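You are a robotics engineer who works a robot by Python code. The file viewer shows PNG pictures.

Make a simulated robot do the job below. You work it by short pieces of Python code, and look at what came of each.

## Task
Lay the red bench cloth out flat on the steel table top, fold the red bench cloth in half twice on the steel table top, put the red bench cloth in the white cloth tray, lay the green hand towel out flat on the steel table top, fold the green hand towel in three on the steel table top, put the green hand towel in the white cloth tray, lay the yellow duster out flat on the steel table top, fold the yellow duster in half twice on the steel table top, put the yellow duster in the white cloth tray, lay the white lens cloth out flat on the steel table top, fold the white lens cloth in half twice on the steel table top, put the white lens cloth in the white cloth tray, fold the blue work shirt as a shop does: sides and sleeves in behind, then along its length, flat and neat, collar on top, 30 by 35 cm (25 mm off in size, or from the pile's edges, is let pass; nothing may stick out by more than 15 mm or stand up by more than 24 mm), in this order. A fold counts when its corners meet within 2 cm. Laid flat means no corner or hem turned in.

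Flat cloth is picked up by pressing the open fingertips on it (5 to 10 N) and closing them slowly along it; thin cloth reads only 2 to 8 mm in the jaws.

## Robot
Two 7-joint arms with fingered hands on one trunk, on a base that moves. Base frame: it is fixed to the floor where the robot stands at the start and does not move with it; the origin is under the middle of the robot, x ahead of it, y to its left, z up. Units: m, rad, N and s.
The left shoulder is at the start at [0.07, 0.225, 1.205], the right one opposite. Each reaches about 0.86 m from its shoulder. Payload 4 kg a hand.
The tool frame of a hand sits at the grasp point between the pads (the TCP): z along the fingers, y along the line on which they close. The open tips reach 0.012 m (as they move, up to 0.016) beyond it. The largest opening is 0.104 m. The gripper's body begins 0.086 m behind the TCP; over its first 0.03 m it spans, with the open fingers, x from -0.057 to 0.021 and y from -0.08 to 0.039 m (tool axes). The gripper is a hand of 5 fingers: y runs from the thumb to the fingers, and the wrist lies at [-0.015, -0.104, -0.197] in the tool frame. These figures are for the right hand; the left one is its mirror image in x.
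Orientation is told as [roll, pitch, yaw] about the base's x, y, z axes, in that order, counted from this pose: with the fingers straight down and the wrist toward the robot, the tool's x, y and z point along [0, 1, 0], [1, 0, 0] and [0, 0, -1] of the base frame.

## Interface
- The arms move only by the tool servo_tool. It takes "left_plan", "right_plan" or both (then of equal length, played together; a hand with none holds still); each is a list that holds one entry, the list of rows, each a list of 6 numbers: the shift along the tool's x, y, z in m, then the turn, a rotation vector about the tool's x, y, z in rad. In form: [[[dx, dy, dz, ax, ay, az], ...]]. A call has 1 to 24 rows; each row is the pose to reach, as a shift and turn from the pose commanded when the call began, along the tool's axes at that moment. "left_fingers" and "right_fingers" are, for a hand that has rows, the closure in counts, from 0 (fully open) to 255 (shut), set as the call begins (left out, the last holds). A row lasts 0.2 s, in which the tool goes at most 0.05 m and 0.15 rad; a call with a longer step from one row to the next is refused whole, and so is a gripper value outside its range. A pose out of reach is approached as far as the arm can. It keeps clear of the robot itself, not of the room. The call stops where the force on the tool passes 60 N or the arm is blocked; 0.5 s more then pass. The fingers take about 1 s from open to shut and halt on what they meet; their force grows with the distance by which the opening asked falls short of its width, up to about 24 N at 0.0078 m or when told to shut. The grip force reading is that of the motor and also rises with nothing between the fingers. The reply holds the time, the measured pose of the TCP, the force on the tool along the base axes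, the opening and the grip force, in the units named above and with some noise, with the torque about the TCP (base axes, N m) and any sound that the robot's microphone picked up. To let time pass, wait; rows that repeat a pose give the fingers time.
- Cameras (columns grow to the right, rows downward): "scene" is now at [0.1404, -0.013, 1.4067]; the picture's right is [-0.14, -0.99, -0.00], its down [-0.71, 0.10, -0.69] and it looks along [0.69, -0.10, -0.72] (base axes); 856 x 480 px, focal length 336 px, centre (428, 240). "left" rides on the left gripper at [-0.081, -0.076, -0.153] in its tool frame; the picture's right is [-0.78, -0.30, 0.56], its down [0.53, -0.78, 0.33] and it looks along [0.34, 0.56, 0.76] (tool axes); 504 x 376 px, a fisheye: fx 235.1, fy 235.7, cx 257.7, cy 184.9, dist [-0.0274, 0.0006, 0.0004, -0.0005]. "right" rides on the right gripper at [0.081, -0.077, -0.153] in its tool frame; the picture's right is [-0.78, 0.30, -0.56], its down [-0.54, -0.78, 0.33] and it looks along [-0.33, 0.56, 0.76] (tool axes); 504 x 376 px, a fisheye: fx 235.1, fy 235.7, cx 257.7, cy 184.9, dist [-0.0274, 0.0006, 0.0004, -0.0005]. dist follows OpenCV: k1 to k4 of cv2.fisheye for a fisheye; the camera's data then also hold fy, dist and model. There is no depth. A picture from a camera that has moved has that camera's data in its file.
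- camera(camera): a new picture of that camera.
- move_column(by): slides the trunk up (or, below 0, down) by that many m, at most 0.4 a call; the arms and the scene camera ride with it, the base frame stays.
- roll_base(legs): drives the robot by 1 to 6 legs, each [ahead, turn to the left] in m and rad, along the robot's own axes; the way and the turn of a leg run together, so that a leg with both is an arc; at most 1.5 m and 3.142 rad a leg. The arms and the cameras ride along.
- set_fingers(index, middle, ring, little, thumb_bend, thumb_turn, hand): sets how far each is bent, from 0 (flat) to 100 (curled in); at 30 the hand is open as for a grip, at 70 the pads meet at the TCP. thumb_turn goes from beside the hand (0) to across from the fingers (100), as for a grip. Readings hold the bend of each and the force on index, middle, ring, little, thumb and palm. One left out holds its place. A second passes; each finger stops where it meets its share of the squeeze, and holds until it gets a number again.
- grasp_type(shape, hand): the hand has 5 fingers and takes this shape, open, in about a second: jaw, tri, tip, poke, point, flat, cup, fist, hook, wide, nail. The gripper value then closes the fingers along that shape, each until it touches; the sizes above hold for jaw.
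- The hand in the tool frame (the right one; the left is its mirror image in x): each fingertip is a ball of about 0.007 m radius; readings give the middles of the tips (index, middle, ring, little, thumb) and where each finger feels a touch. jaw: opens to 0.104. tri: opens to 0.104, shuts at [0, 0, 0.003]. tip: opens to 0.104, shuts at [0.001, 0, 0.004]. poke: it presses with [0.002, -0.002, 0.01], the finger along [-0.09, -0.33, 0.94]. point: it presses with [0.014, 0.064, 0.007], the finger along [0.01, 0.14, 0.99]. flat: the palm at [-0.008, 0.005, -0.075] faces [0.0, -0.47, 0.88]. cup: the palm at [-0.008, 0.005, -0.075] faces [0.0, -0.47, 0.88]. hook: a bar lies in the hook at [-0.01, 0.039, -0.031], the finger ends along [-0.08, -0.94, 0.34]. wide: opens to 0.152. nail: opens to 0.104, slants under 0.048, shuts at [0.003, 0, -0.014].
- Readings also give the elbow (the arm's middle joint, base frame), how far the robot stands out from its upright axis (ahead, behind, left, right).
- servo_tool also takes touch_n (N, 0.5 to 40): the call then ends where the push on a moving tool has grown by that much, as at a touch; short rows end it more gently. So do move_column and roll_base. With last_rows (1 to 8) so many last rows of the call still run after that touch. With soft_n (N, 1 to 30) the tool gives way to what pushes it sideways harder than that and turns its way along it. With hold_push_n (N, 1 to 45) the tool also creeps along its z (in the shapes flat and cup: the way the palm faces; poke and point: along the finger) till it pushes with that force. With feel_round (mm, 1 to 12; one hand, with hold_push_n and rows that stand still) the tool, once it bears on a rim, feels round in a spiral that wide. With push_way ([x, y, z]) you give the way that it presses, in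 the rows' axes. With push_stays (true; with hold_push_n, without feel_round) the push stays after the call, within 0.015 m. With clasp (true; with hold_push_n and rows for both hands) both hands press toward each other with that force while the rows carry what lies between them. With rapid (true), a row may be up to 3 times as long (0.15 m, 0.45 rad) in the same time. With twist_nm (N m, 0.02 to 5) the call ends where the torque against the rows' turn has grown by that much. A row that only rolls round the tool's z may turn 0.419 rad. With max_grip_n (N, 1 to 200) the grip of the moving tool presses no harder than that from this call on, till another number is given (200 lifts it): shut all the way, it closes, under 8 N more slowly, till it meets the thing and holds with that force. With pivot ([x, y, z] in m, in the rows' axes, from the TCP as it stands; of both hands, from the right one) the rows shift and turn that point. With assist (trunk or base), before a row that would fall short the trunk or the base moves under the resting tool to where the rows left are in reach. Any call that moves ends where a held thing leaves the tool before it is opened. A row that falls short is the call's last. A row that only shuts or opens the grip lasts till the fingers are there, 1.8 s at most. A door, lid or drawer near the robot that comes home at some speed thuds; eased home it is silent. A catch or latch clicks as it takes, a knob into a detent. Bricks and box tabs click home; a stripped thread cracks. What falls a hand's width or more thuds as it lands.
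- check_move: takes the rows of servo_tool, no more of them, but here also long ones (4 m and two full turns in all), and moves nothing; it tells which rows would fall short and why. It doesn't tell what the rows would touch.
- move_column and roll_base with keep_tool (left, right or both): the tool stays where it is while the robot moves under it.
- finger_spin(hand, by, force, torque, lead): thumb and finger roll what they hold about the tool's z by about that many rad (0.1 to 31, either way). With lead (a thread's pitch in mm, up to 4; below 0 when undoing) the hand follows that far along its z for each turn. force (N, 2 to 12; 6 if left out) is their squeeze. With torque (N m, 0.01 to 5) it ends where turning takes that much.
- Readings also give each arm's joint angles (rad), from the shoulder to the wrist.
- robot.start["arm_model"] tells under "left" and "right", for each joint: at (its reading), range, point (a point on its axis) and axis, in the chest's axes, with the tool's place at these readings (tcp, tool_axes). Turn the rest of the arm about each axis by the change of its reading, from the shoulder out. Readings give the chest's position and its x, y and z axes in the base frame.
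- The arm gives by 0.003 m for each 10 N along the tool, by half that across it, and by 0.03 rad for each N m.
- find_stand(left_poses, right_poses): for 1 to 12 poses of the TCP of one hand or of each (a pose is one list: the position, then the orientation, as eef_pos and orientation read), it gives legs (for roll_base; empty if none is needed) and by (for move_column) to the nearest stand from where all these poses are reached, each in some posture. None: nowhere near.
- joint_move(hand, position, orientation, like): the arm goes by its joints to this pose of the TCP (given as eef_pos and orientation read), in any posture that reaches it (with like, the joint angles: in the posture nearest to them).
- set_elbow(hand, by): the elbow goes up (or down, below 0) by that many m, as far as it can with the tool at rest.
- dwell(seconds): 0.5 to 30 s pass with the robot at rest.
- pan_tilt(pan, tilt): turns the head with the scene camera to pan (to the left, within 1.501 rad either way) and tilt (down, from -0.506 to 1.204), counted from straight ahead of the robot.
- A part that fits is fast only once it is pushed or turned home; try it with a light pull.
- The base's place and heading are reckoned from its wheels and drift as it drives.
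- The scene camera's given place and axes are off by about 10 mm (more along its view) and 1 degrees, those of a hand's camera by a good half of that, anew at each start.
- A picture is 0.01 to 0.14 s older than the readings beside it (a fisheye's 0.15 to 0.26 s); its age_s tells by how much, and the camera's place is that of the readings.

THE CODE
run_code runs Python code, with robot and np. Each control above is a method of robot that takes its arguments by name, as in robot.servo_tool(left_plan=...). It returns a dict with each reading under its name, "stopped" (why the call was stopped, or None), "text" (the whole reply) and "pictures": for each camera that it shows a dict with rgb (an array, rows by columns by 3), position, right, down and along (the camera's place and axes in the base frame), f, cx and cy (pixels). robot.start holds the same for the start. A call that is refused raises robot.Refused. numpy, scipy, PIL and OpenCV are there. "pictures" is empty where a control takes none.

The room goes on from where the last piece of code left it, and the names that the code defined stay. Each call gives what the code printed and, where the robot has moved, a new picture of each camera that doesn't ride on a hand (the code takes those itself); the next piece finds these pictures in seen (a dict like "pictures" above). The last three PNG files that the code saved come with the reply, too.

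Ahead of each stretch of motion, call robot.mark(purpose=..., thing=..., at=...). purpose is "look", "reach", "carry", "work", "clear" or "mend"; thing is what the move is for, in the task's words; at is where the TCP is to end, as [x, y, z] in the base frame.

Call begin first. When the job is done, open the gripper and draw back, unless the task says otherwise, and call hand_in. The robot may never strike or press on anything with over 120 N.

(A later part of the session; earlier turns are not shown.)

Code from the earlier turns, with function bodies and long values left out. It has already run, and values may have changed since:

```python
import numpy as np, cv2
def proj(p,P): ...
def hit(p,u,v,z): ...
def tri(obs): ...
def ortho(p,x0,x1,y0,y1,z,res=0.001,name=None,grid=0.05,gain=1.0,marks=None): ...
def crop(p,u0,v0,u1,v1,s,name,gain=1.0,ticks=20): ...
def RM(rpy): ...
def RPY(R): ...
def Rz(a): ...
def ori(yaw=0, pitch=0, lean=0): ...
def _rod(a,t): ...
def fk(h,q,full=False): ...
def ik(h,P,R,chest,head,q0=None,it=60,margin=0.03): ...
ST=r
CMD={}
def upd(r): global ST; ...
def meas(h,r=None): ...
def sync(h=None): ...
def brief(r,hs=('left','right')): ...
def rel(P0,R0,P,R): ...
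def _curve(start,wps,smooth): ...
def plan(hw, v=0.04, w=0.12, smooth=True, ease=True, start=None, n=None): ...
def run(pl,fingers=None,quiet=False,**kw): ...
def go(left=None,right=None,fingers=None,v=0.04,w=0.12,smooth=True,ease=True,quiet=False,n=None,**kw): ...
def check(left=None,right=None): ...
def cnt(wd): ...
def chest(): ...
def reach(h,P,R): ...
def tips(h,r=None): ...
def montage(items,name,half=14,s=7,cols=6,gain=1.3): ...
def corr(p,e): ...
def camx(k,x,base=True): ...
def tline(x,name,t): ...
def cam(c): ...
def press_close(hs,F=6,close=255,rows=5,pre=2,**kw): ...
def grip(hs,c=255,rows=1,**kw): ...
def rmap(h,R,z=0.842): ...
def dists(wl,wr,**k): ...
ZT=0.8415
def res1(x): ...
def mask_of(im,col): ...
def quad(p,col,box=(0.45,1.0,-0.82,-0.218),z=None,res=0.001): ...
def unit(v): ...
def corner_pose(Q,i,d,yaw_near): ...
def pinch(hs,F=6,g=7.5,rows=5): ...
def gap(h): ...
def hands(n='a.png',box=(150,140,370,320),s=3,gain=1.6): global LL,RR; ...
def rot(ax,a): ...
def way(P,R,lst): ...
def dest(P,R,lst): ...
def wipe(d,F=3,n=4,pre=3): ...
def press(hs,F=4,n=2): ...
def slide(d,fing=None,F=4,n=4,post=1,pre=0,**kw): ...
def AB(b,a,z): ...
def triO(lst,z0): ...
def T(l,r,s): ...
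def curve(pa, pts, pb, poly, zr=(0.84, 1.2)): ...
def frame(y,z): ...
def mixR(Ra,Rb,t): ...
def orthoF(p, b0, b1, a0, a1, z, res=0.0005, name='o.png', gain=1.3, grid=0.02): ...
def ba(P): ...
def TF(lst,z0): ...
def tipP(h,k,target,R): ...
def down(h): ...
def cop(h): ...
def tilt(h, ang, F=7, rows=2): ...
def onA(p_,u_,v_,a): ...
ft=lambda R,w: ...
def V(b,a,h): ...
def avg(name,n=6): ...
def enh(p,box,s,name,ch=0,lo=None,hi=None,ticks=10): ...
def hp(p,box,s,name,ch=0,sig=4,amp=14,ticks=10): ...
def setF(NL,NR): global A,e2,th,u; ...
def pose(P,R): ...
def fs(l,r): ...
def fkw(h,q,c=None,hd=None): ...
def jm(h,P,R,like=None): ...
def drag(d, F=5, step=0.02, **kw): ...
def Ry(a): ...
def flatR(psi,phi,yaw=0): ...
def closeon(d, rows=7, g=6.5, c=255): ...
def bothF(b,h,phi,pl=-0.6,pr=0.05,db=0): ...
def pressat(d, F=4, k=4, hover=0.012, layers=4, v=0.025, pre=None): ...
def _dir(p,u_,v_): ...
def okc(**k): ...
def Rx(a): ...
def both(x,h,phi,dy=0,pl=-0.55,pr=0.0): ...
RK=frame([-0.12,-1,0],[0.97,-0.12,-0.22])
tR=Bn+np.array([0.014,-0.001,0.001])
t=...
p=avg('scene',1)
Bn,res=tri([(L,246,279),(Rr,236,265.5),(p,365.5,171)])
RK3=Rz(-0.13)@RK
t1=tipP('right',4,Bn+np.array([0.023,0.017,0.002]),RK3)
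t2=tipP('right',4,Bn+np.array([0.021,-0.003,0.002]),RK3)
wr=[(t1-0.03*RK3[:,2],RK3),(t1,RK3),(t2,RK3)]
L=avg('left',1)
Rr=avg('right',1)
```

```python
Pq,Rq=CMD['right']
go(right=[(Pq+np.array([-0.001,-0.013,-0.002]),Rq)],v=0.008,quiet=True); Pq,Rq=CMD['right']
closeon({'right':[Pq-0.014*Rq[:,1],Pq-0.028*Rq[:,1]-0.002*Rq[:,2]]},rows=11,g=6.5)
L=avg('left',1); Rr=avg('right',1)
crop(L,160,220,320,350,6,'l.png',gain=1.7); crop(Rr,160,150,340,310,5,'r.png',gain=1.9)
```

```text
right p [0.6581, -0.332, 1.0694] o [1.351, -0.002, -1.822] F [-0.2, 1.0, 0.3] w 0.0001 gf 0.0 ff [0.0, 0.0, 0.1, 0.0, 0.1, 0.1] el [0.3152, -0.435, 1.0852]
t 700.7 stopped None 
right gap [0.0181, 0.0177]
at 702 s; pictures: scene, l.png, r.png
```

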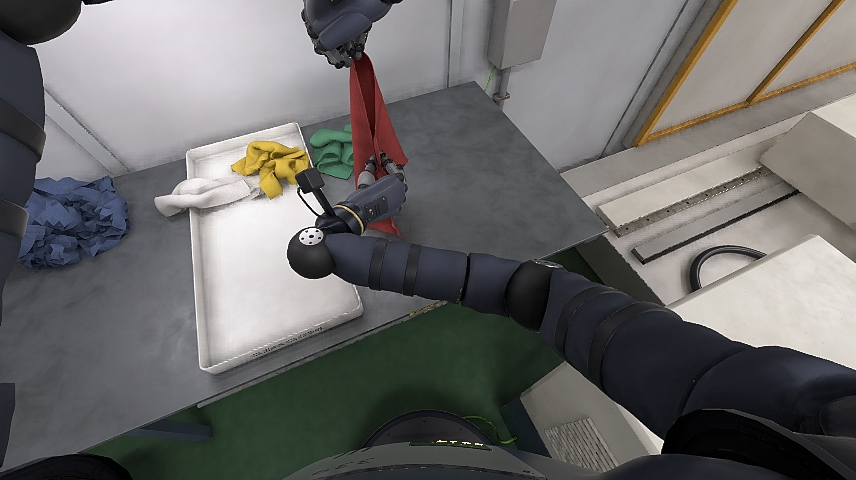

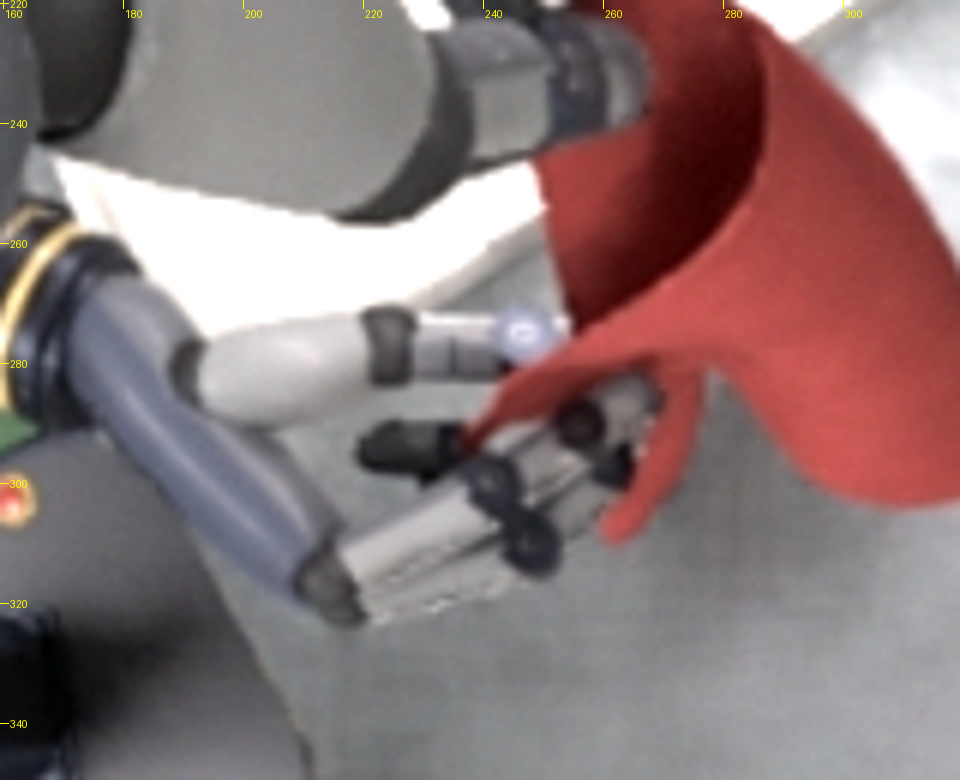

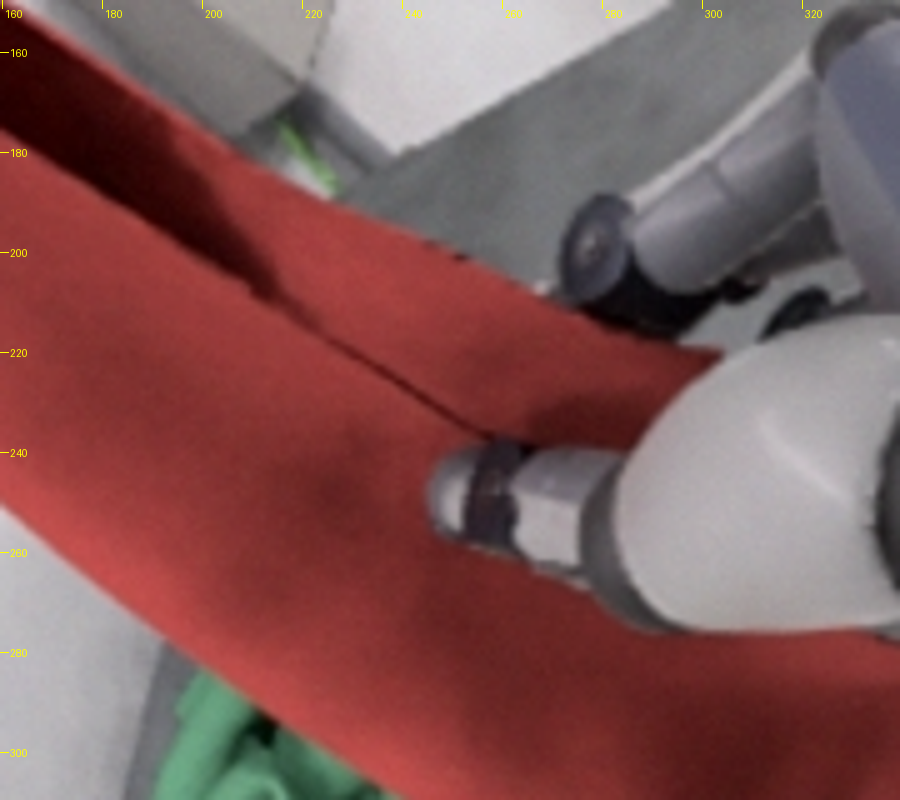

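```python
Pq,Rq=meas('right')
go(right=[(Pq+np.array([-0.04,-0.045,0.02]),Rz(0.45)@Rq)],v=0.015); print(gap('right'))
L=avg('left',1); Rr=avg('right',1); p=avg('scene',1)
crop(L,160,200,340,376,5,'l.png',gain=1.7); crop(Rr,120,130,360,376,4,'r.png',gain=1.9); crop(p,330,60,470,260,5,'s.png',gain=1.5)
```

```text
right p [0.6186, -0.3769, 1.0877] o [1.354, -0.003, -1.375] F [-0.5, 0.6, -0.6] w 0.0001 gf 6.1 ff [0.0, 0.0, 0.1, 0.1, 0.1, 0.0] el [0.233, -0.5655, 1.073]
t 703.9 stopped None 
[0.0166, 0.0158]
at 706 s; pictures: scene, l.png, r.png, s.png
```

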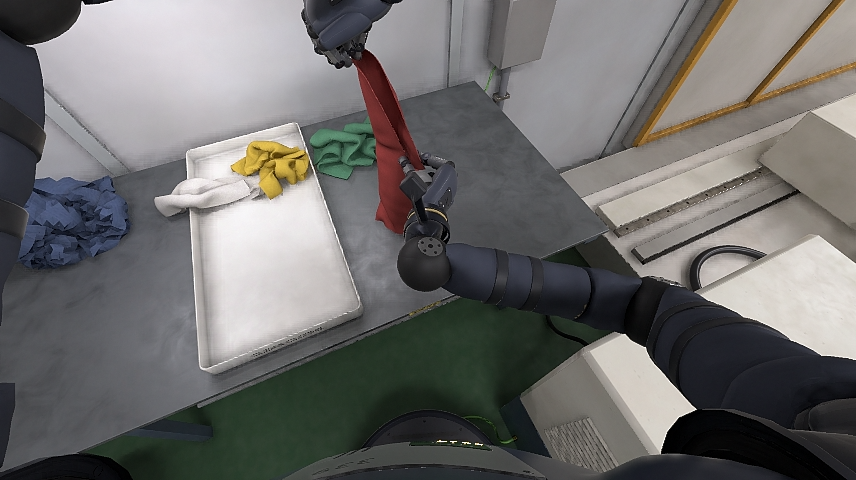

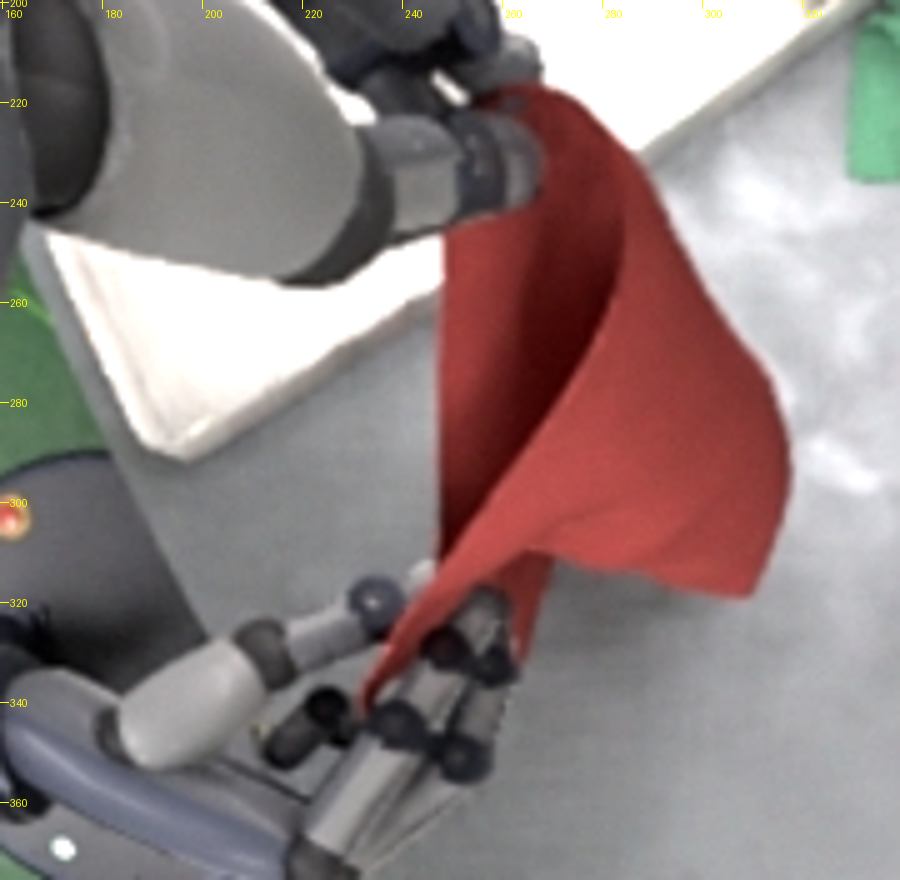

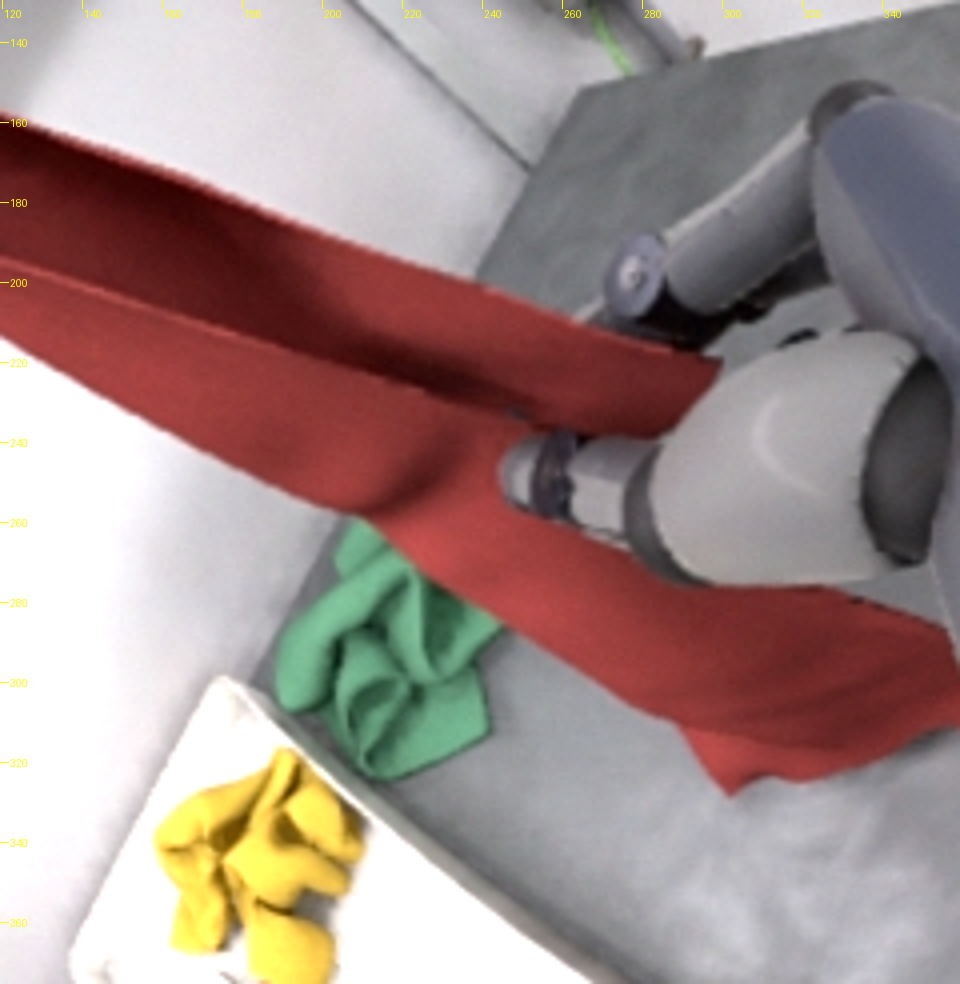

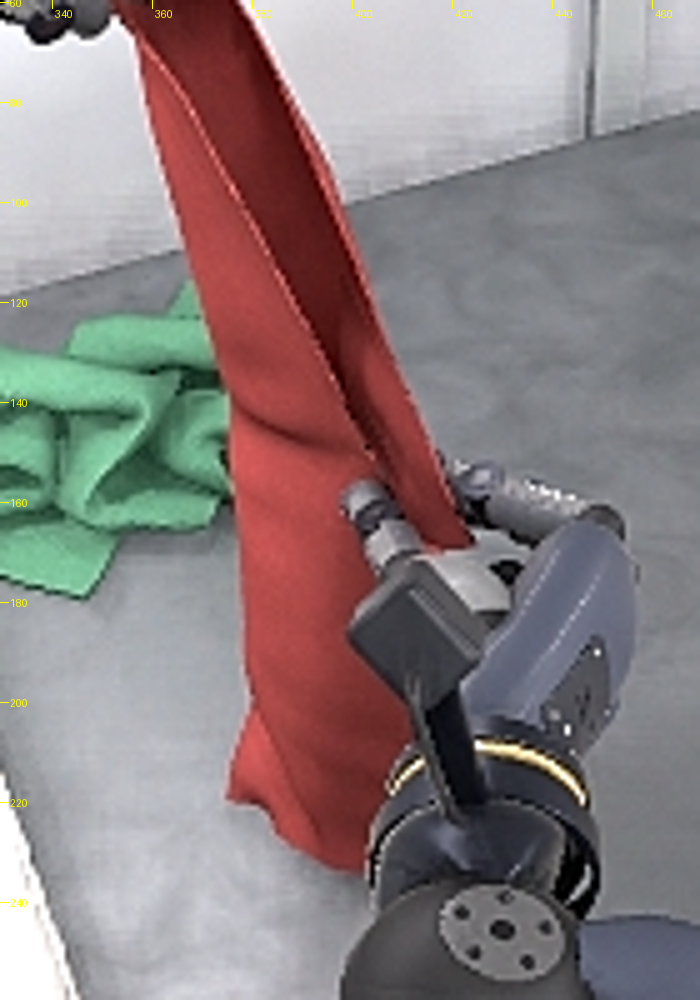

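```python
go(right=[(np.array([0.640,-0.338,1.073]),Rz(0.12)@RK3)],v=0.012,quiet=True)
grip(['right'],cnt(0.012),rows=4)
L=avg('left',1); Rr=avg('right',1); p=avg('scene',1)
crop(L,160,200,340,376,5,'l.png',gain=1.7); crop(Rr,160,150,340,310,5,'r.png',gain=1.9); crop(p,330,120,430,220,7,'s.png',gain=1.5)
```

```text
right p [0.6401, -0.3372, 1.0719] o [1.352, 0.005, -1.699] F [0.4, 0.3, 0.3] w 0.0122 gf 0.1 ff [0.0, 0.0, 0.1, 0.1, 0.1, 0.0] el [0.2788, -0.4554, 1.0578]
t 709.7 stopped None
at 711 s; pictures: scene, l.png, r.png, s.png
```

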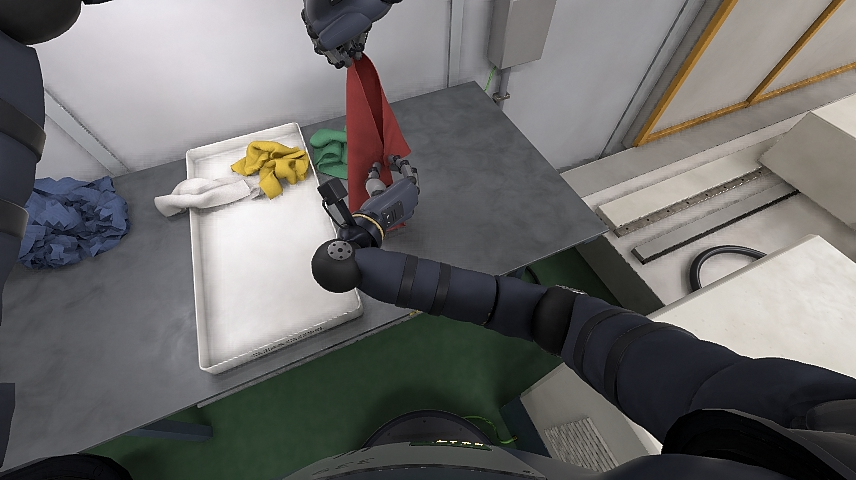

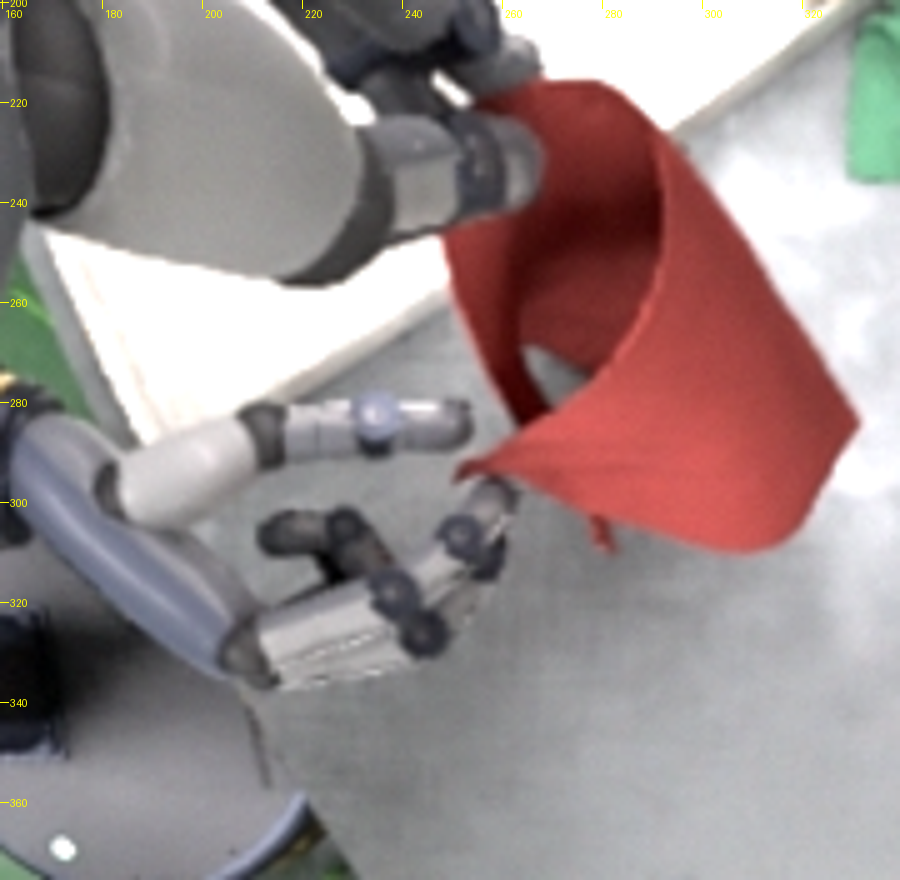

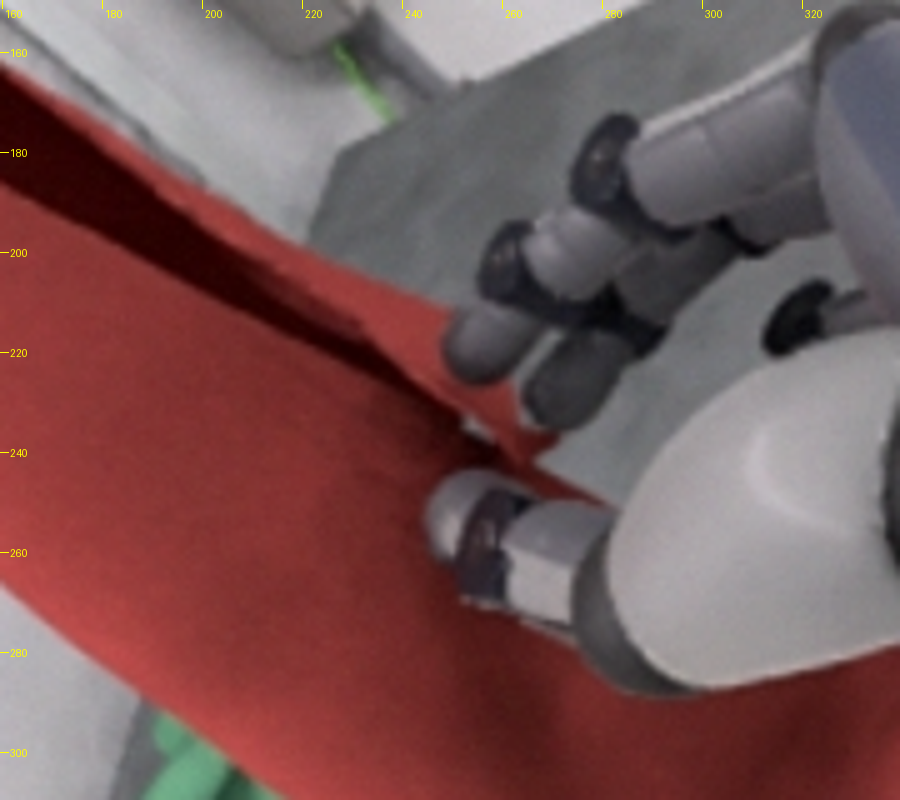

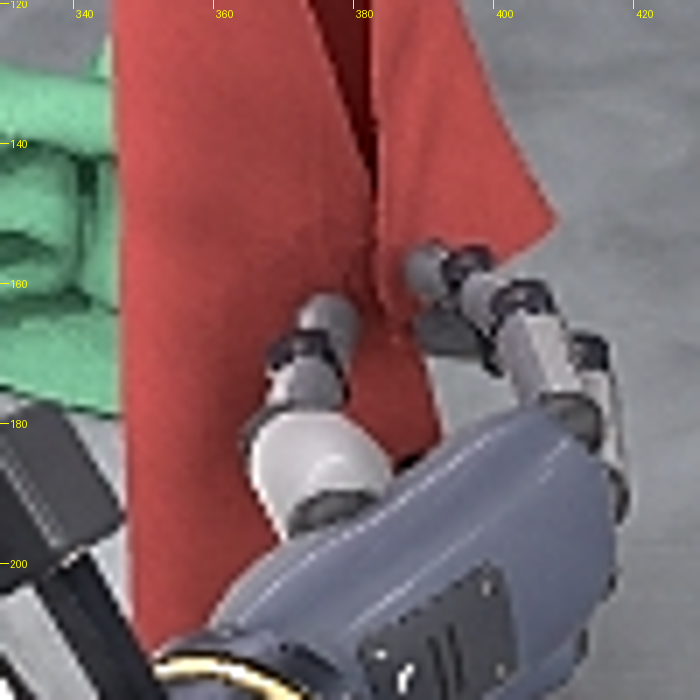

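```python
r=upd(robot.dwell(seconds=1.5))
L=avg('left',1); Rr=avg('right',1)
crop(L,200,250,300,330,8,'l.png',gain=1.7); crop(Rr,210,190,310,280,8,'r.png',gain=2.2)
```

```text
at 713 s; pictures: scene, l.png, r.png
```

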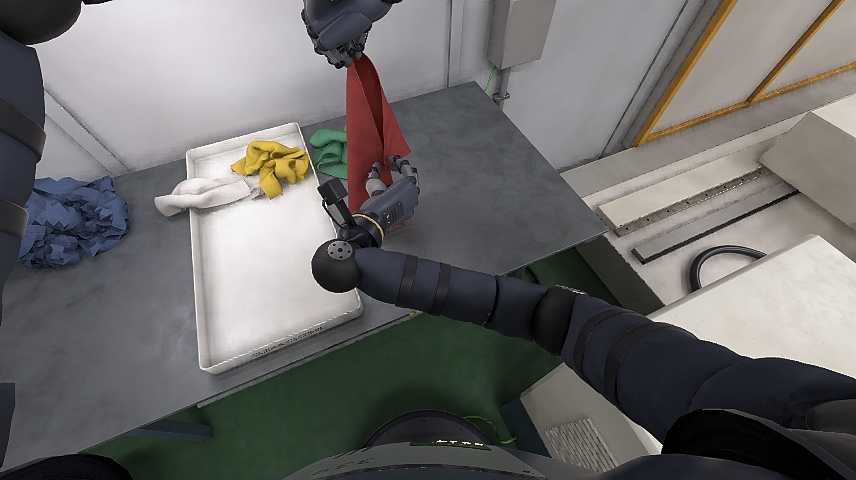

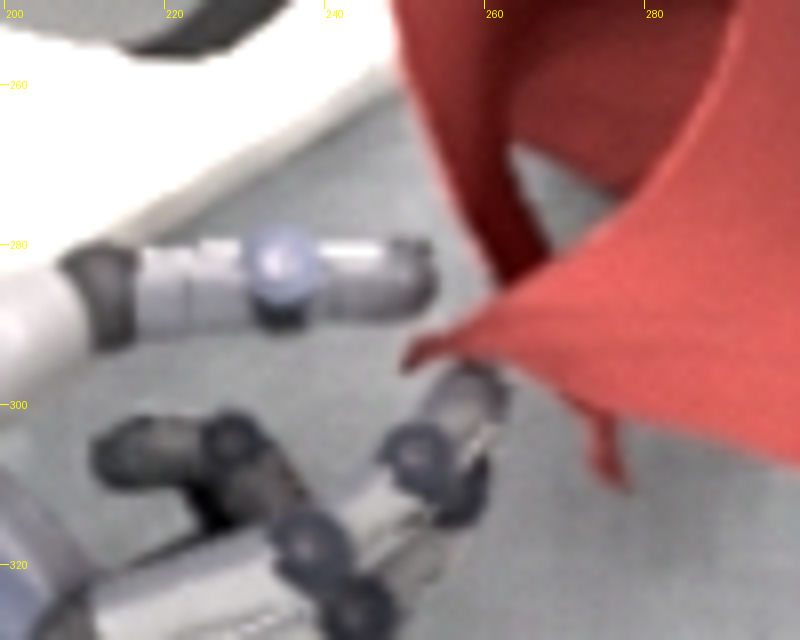

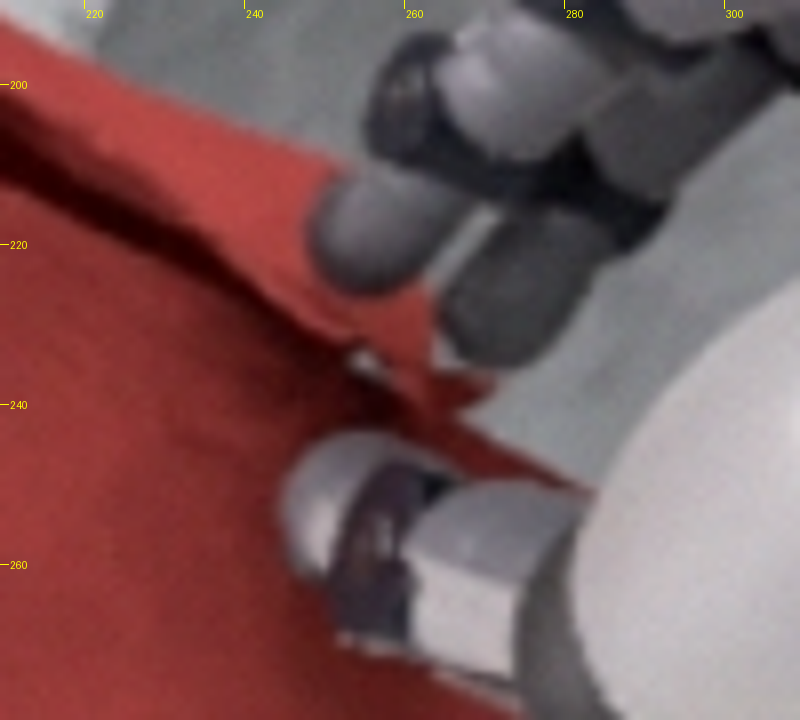

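```python
Pq,Rq=CMD['right']
t=Pq+np.array([0.011,-0.002,0.0])
closeon({'right':[t,t,t]},rows=6,g=6.5)
Pq,Rq=meas('right'); Pl,Rl=meas('left')
TH=-0.55; e2=np.array([np.cos(TH),np.sin(TH),0]); u=np.array([-e2[1],e2[0],0]); M=np.array([0.60,-0.40,0])
def hang(M,h,phi,d,pl,pr,yaw):
    u_=np.array([-np.sin(yaw),np.cos(yaw),0]); z=np.array([0,0,ZT+h]); M=np.array([M[0],M[1],0])
    return (M+u_*d/2+z,flatR(pl,phi,yaw)),(M-u_*d/2+z,flatR(pr,phi,yaw))
H=hang(M,0.41,1.0,0.20,-0.55,0.75,TH)
wl=[(Pl+np.array([0,0.005,0]),mixR(Rl,H[0][1],0.15)),(np.array([0.675,-0.315,1.25]),mixR(Rl,H[0][1],0.55)),H[0]]
wr=[(np.array([0.60,-0.395,1.10]),mixR(Rq,H[1][1],0.25)),(np.array([0.565,-0.455,1.175]),mixR(Rq,H[1][1],0.62)),H[1]]
print(dists(wl,wr)); r=check(left=wl,right=wr)
if max(gap('right'))>0.0135:
    go(right=wr[:1],left=wl[:1],v=0.02); print(gap('right'))
L=avg('left',1); Rr=avg('right',1); p=avg('scene',1)
crop(Rr,120,130,360,376,4,'r.png',gain=1.9); crop(p,330,60,470,260,5,'s.png',gain=1.5)
```

```text
right p [0.6502, -0.3388, 1.0726] o [1.352, 0.005, -1.699] F [0.8, 0.1, 0.5] w 0.0001 gf 7.0 ff [0.0, 0.0, 0.1, 0.0, 0.1, 0.0] el [0.2831, -0.4571, 1.0614]
t 714.6 stopped None 
right gap [0.013, 0.0144]
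[0.181 0.183 0.189 0.192 0.193 0.193 0.193 0.193 0.193 0.193 0.193 0.194
 0.196 0.197 0.198 0.199 0.2   0.2   0.2  ]
right hand would fall short: row 3 (row 3: joint 5 at its end (1 is at the shoulder); short by 0.066 m and 0.367 rad; another posture of the arm reaches the last pose; with assist the robot looks for a place from which the rows are in reach)
left fingertips at the last pose, as now bent (base frame): [[0.648, -0.324, 1.253], [0.661, -0.314, 1.245], [0.659, -0.253, 1.285], [0.665, -0.242, 1.282], [0.644, -0.313, 1.243]]
right fingertips at the last pose, as now bent (base frame): [[0.552, -0.475, 1.256], [0.553, -0.491, 1.247], [0.498, -0.525, 1.272], [0.492, -0.535, 1.269], [0.545, -0.48, 1.246]]
left p [0.6889, -0.3153, 1.2482] o [-0.532, -0.06, 1.024] F [-0.8, 0.2, 0.0] w 0.0001 gf 5.9 ff [0.1, 0.0, 0.0, 0.0, 0.1, 0.1] el [0.5407, -0.0462, 1.4537]
right p [0.6005, -0.3952, 1.1017] o [1.281, -0.19, -1.465] F [-0.5, -0.8, 0.0] w 0.0001 gf 6.9 ff [0.1, 0.0, 0.0, 0.0, 0.1, 0.0] el [0.2256, -0.5582, 1.0621]
t 716.7 stopped None 
[0.013, 0.0144]
at 717 s; pictures: scene, r.png, s.png
```

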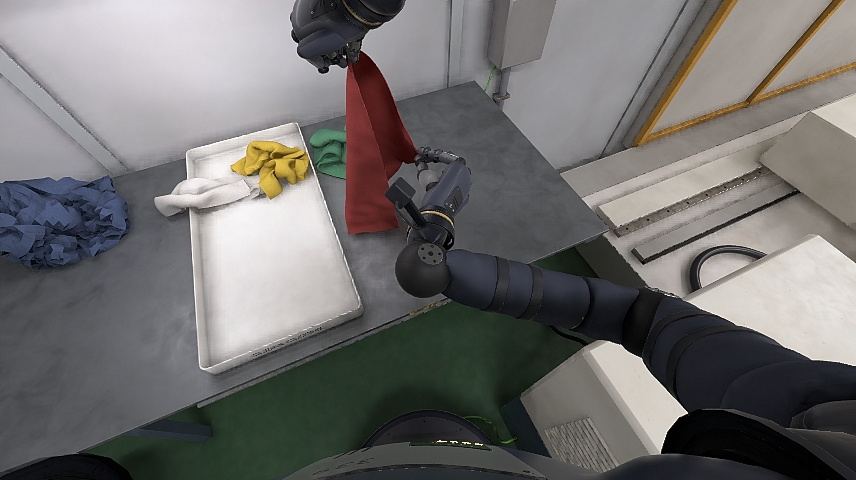

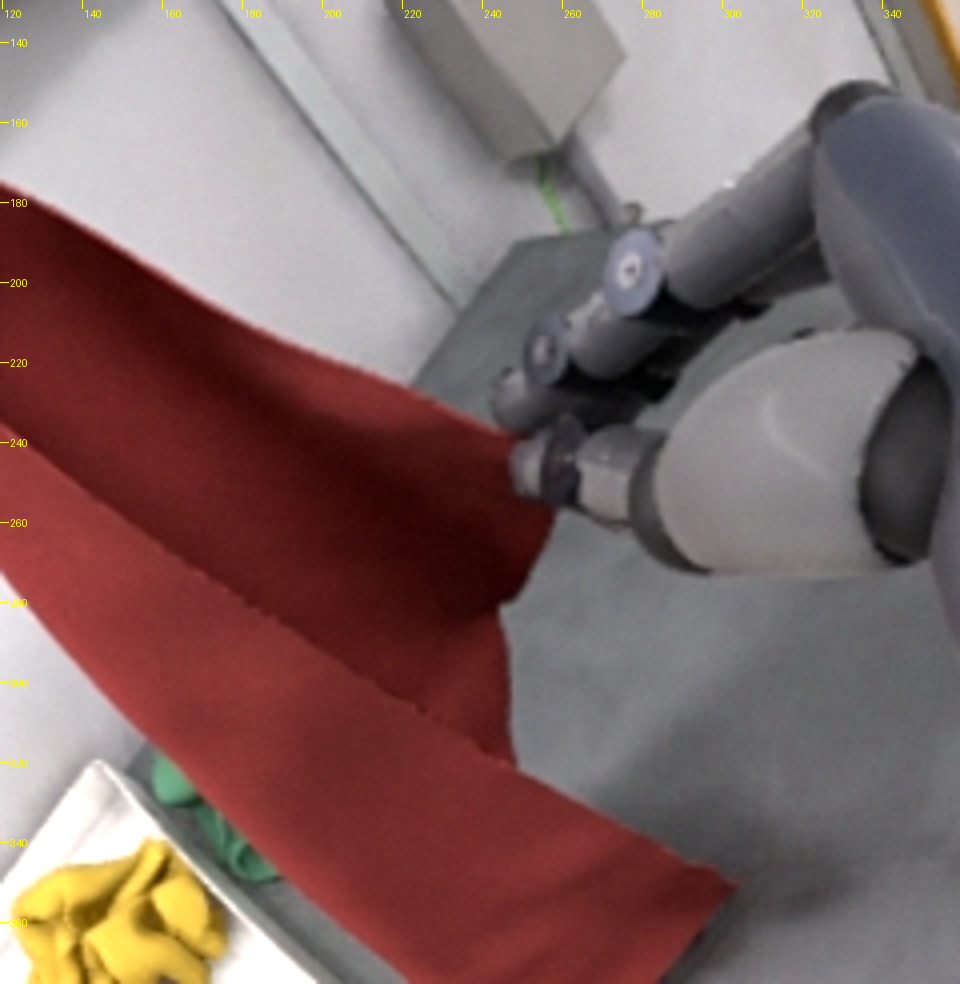

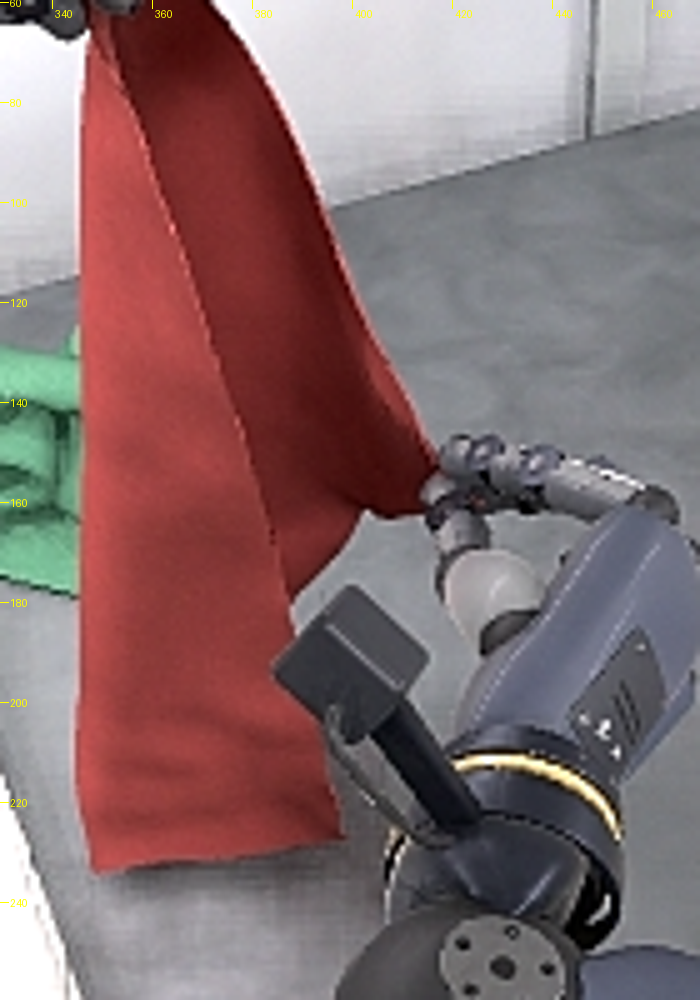

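```python
import inspect
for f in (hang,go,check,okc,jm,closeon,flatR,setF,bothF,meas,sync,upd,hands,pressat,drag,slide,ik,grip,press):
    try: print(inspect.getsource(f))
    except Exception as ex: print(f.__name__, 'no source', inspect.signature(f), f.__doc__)
p=cam('scene')
from PIL import Image
Image.fromarray(p['rgb']).resize((1712,960),Image.LANCZOS).save('s.png')
```

```text
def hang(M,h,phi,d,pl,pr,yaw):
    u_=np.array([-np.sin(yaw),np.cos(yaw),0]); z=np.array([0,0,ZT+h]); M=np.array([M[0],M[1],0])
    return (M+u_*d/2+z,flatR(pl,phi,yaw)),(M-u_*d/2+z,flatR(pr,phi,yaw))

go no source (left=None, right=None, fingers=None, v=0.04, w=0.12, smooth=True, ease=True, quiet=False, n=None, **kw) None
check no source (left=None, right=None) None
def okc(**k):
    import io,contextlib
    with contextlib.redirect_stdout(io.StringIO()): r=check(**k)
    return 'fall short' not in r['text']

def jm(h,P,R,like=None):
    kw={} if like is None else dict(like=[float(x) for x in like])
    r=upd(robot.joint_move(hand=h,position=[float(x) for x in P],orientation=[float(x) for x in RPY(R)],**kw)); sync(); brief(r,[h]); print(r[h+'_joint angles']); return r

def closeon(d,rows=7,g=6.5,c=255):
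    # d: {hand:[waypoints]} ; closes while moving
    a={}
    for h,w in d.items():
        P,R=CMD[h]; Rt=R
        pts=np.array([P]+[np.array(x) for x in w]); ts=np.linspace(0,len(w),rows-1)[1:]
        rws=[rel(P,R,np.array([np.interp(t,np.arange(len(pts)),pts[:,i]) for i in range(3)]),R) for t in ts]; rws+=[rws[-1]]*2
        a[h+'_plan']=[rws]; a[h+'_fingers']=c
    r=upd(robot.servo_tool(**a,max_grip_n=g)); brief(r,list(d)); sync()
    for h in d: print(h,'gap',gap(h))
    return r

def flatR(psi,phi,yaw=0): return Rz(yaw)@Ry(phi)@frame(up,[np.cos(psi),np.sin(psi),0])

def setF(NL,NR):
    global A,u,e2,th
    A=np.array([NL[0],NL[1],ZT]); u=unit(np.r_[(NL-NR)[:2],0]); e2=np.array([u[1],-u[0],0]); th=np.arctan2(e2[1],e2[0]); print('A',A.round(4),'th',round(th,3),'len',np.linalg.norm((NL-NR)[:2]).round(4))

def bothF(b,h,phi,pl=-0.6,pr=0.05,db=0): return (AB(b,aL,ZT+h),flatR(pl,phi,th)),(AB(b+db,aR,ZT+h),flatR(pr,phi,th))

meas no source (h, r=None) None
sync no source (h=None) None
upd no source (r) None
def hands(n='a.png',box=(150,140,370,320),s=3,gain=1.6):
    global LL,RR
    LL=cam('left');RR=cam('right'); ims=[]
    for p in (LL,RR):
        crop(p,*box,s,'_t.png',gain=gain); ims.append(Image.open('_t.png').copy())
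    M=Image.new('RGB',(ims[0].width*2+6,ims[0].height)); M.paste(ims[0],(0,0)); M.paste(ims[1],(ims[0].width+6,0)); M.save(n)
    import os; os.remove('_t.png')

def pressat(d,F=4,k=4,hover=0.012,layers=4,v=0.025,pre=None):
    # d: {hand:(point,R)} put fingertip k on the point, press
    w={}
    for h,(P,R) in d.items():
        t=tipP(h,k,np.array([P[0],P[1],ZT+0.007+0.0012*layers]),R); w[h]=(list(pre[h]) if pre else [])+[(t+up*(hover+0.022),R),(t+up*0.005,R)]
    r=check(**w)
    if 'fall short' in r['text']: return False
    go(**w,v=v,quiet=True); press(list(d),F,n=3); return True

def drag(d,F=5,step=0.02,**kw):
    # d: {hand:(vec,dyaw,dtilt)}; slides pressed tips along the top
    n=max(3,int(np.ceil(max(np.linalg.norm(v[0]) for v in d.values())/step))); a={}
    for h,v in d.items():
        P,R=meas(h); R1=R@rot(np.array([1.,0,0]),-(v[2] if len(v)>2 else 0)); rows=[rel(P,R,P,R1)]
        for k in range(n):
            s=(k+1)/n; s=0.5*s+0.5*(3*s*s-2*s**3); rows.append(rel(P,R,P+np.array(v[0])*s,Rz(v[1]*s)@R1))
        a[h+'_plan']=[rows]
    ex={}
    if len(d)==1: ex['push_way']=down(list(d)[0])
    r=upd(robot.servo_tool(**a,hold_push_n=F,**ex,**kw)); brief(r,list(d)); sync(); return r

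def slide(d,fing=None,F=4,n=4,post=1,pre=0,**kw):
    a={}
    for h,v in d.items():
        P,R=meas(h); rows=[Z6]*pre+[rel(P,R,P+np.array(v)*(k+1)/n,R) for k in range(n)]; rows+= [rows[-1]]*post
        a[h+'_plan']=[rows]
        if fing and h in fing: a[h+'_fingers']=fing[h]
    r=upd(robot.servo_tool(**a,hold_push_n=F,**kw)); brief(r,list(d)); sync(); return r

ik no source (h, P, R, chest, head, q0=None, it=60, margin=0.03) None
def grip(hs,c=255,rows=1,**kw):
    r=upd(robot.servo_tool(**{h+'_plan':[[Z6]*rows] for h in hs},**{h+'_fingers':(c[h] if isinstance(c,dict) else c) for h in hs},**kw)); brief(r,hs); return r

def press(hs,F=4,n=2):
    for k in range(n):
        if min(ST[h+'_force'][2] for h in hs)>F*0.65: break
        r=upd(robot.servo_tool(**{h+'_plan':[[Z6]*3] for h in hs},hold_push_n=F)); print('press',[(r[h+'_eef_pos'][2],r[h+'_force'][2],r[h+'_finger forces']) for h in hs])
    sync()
at 717 s; pictures: s.png
```

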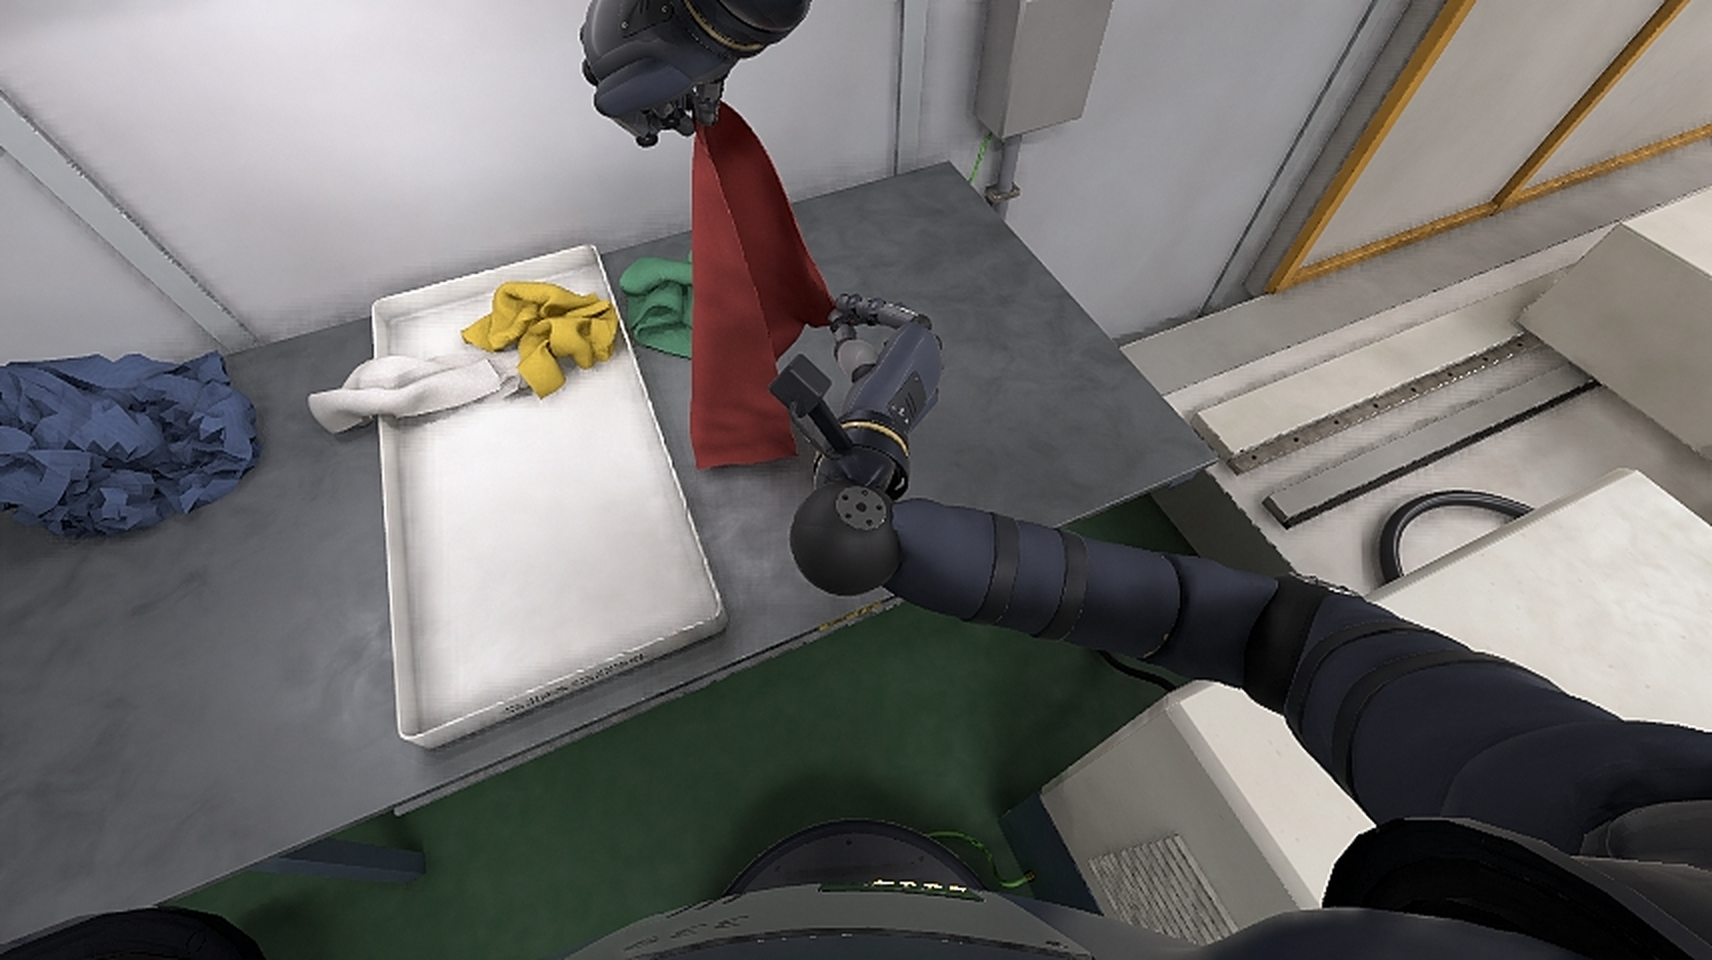

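```python
print(ST['left_joint angles'],ST['right_joint angles'])
am=robot.start['arm_model']
print([j['range'] for j in am['right']['joints']] if 'joints' in am['right'] else am['right'])
print([ (np.round(P,3),np.round(RPY(R),2)) for P,R in wl]); print([ (np.round(P,3),np.round(RPY(R),2)) for P,R in wr])
print(ST['right_elbow'] if 'right_elbow' in ST else list(ST.keys()))
hands('a.png',box=(0,0,504,376),s=2)
import itertools
for h_ in (0.41,0.37,0.33):
  for phi in (0.6,0.8,1.0):
    for pr in (0.3,0.55,0.75,1.0):
        H=hang((0.60,-0.40),h_,phi,0.20,-0.55,pr,-0.55)
        print(h_,phi,pr,okc(right=[H[1]]),end=' | ')
    print()
```

```text
[2.009, 0.202, -1.861, 1.597, 1.262, -1.838, 2.813] [0.606, 0.337, -1.255, 1.99, 2.37, 1.635, -0.567]
{'at': [0.22899, 1.28177, 0.56235, 2.0347, 1.38841, -1.80101, 0.30561], 'range': [[-1.15192, 2.96706], [-0.40143, 2.56563], [-2.56563, 2.56563], [0.03491, 2.51327], [-2.86234, 2.86234], [-2.00713, 2.00713], [-3.00197, 3.00197]], 'point': [[0.0698, -0.1548, 0.0001], [0.0698, -0.2248, 0.0001], [0.0762, -0.3197, -0.0273], [0.1053, -0.5441, -0.0776], [0.1727, -0.5336, -0.0029], [0.3, -0.4718, 0.1534], [0.3331, -0.4717, 0.1094]], 'axis': [[0.0, -1.0, 0.0002], [-0.9739, 0.0, -0.2271], [0.0647, -0.9586, -0.2773], [-0.7035, -0.2409, 0.6686], [0.604, 0.2932, 0.7411], [0.2408, -0.9536, 0.181], [0.6019, 0.0004, -0.7985]], 'slides': [False, False, False, False, False, False, False], 'tcp': [0.4045, -0.4567, -0.0439], 'tool_axes': [[-0.0005, 1.0, 0.0001], [1.0, 0.0005, 0.0002], [0.0002, 0.0001, -1.0]]}
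[(array([ 0.69 , -0.316,  1.249]), array([-0.53, -0.07,  1.03])), (array([ 0.675, -0.315,  1.25 ]), array([-0.65, -0.3 ,  0.32])), (array([ 0.652, -0.315,  1.252]), array([-0.55, -0.57, -0.55]))]
[(array([ 0.6  , -0.395,  1.1  ]), array([ 1.28, -0.19, -1.46])), (array([ 0.565, -0.455,  1.175]), array([ 1.08, -0.43, -1.06])), (array([ 0.548, -0.485,  1.252]), array([ 0.75, -0.57, -0.55]))]
[0.2256, -0.5582, 1.0621]
0.41 0.6 0.3 True | 0.41 0.6 0.55 True | 0.41 0.6 0.75 True | 0.41 0.6 1.0 True | 
0.41 0.8 0.3 False | 0.41 0.8 0.55 False | 0.41 0.8 0.75 True | 0.41 0.8 1.0 True | 
0.41 1.0 0.3 False | 0.41 1.0 0.55 False | 0.41 1.0 0.75 False | 0.41 1.0 1.0 True | 
0.37 0.6 0.3 True | 0.37 0.6 0.55 True | 0.37 0.6 0.75 True | 0.37 0.6 1.0 True | 
0.37 0.8 0.3 False | 0.37 0.8 0.55 False | 0.37 0.8 0.75 True | 0.37 0.8 1.0 True | 
0.37 1.0 0.3 False | 0.37 1.0 0.55 False | 0.37 1.0 0.75 True | 0.37 1.0 1.0 True | 
0.33 0.6 0.3 True | 0.33 0.6 0.55 True | 0.33 0.6 0.75 True | 0.33 0.6 1.0 True | 
0.33 0.8 0.3 True | 0.33 0.8 0.55 True | 0.33 0.8 0.75 True | 0.33 0.8 1.0 True | 
0.33 1.0 0.3 False | 0.33 1.0 0.55 False | 0.33 1.0 0.75 True | 0.33 1.0 1.0 True |
at 717 s; pictures: scene
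```

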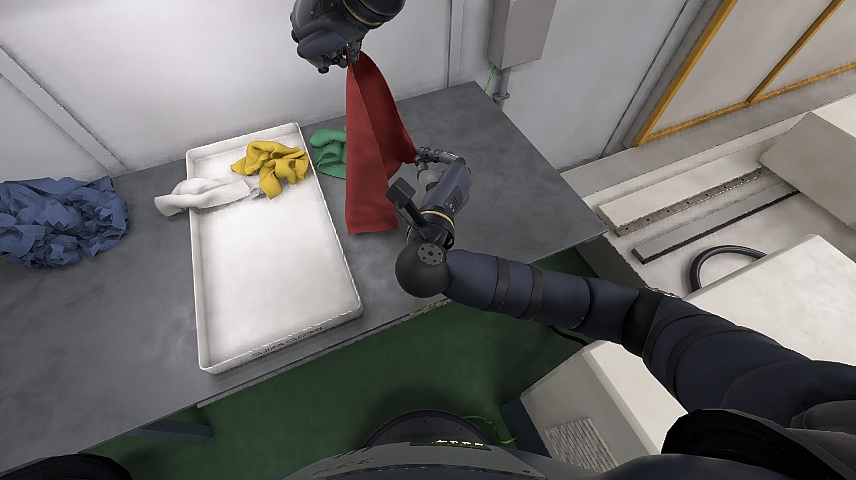

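```python
import os
print(os.getcwd(), os.path.getmtime('a.png'))
LL=cam('left');RR=cam('right')
M=Image.new('RGB',(2022,752)); M.paste(Image.fromarray(LL['rgb']).resize((1008,752),Image.LANCZOS),(0,0)); M.paste(Image.fromarray(RR['rgb']).resize((1008,752),Image.LANCZOS),(1014,0)); M.save('b.png')
```

```text
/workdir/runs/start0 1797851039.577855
at 717 s; pictures: none, as the robot has not moved
```

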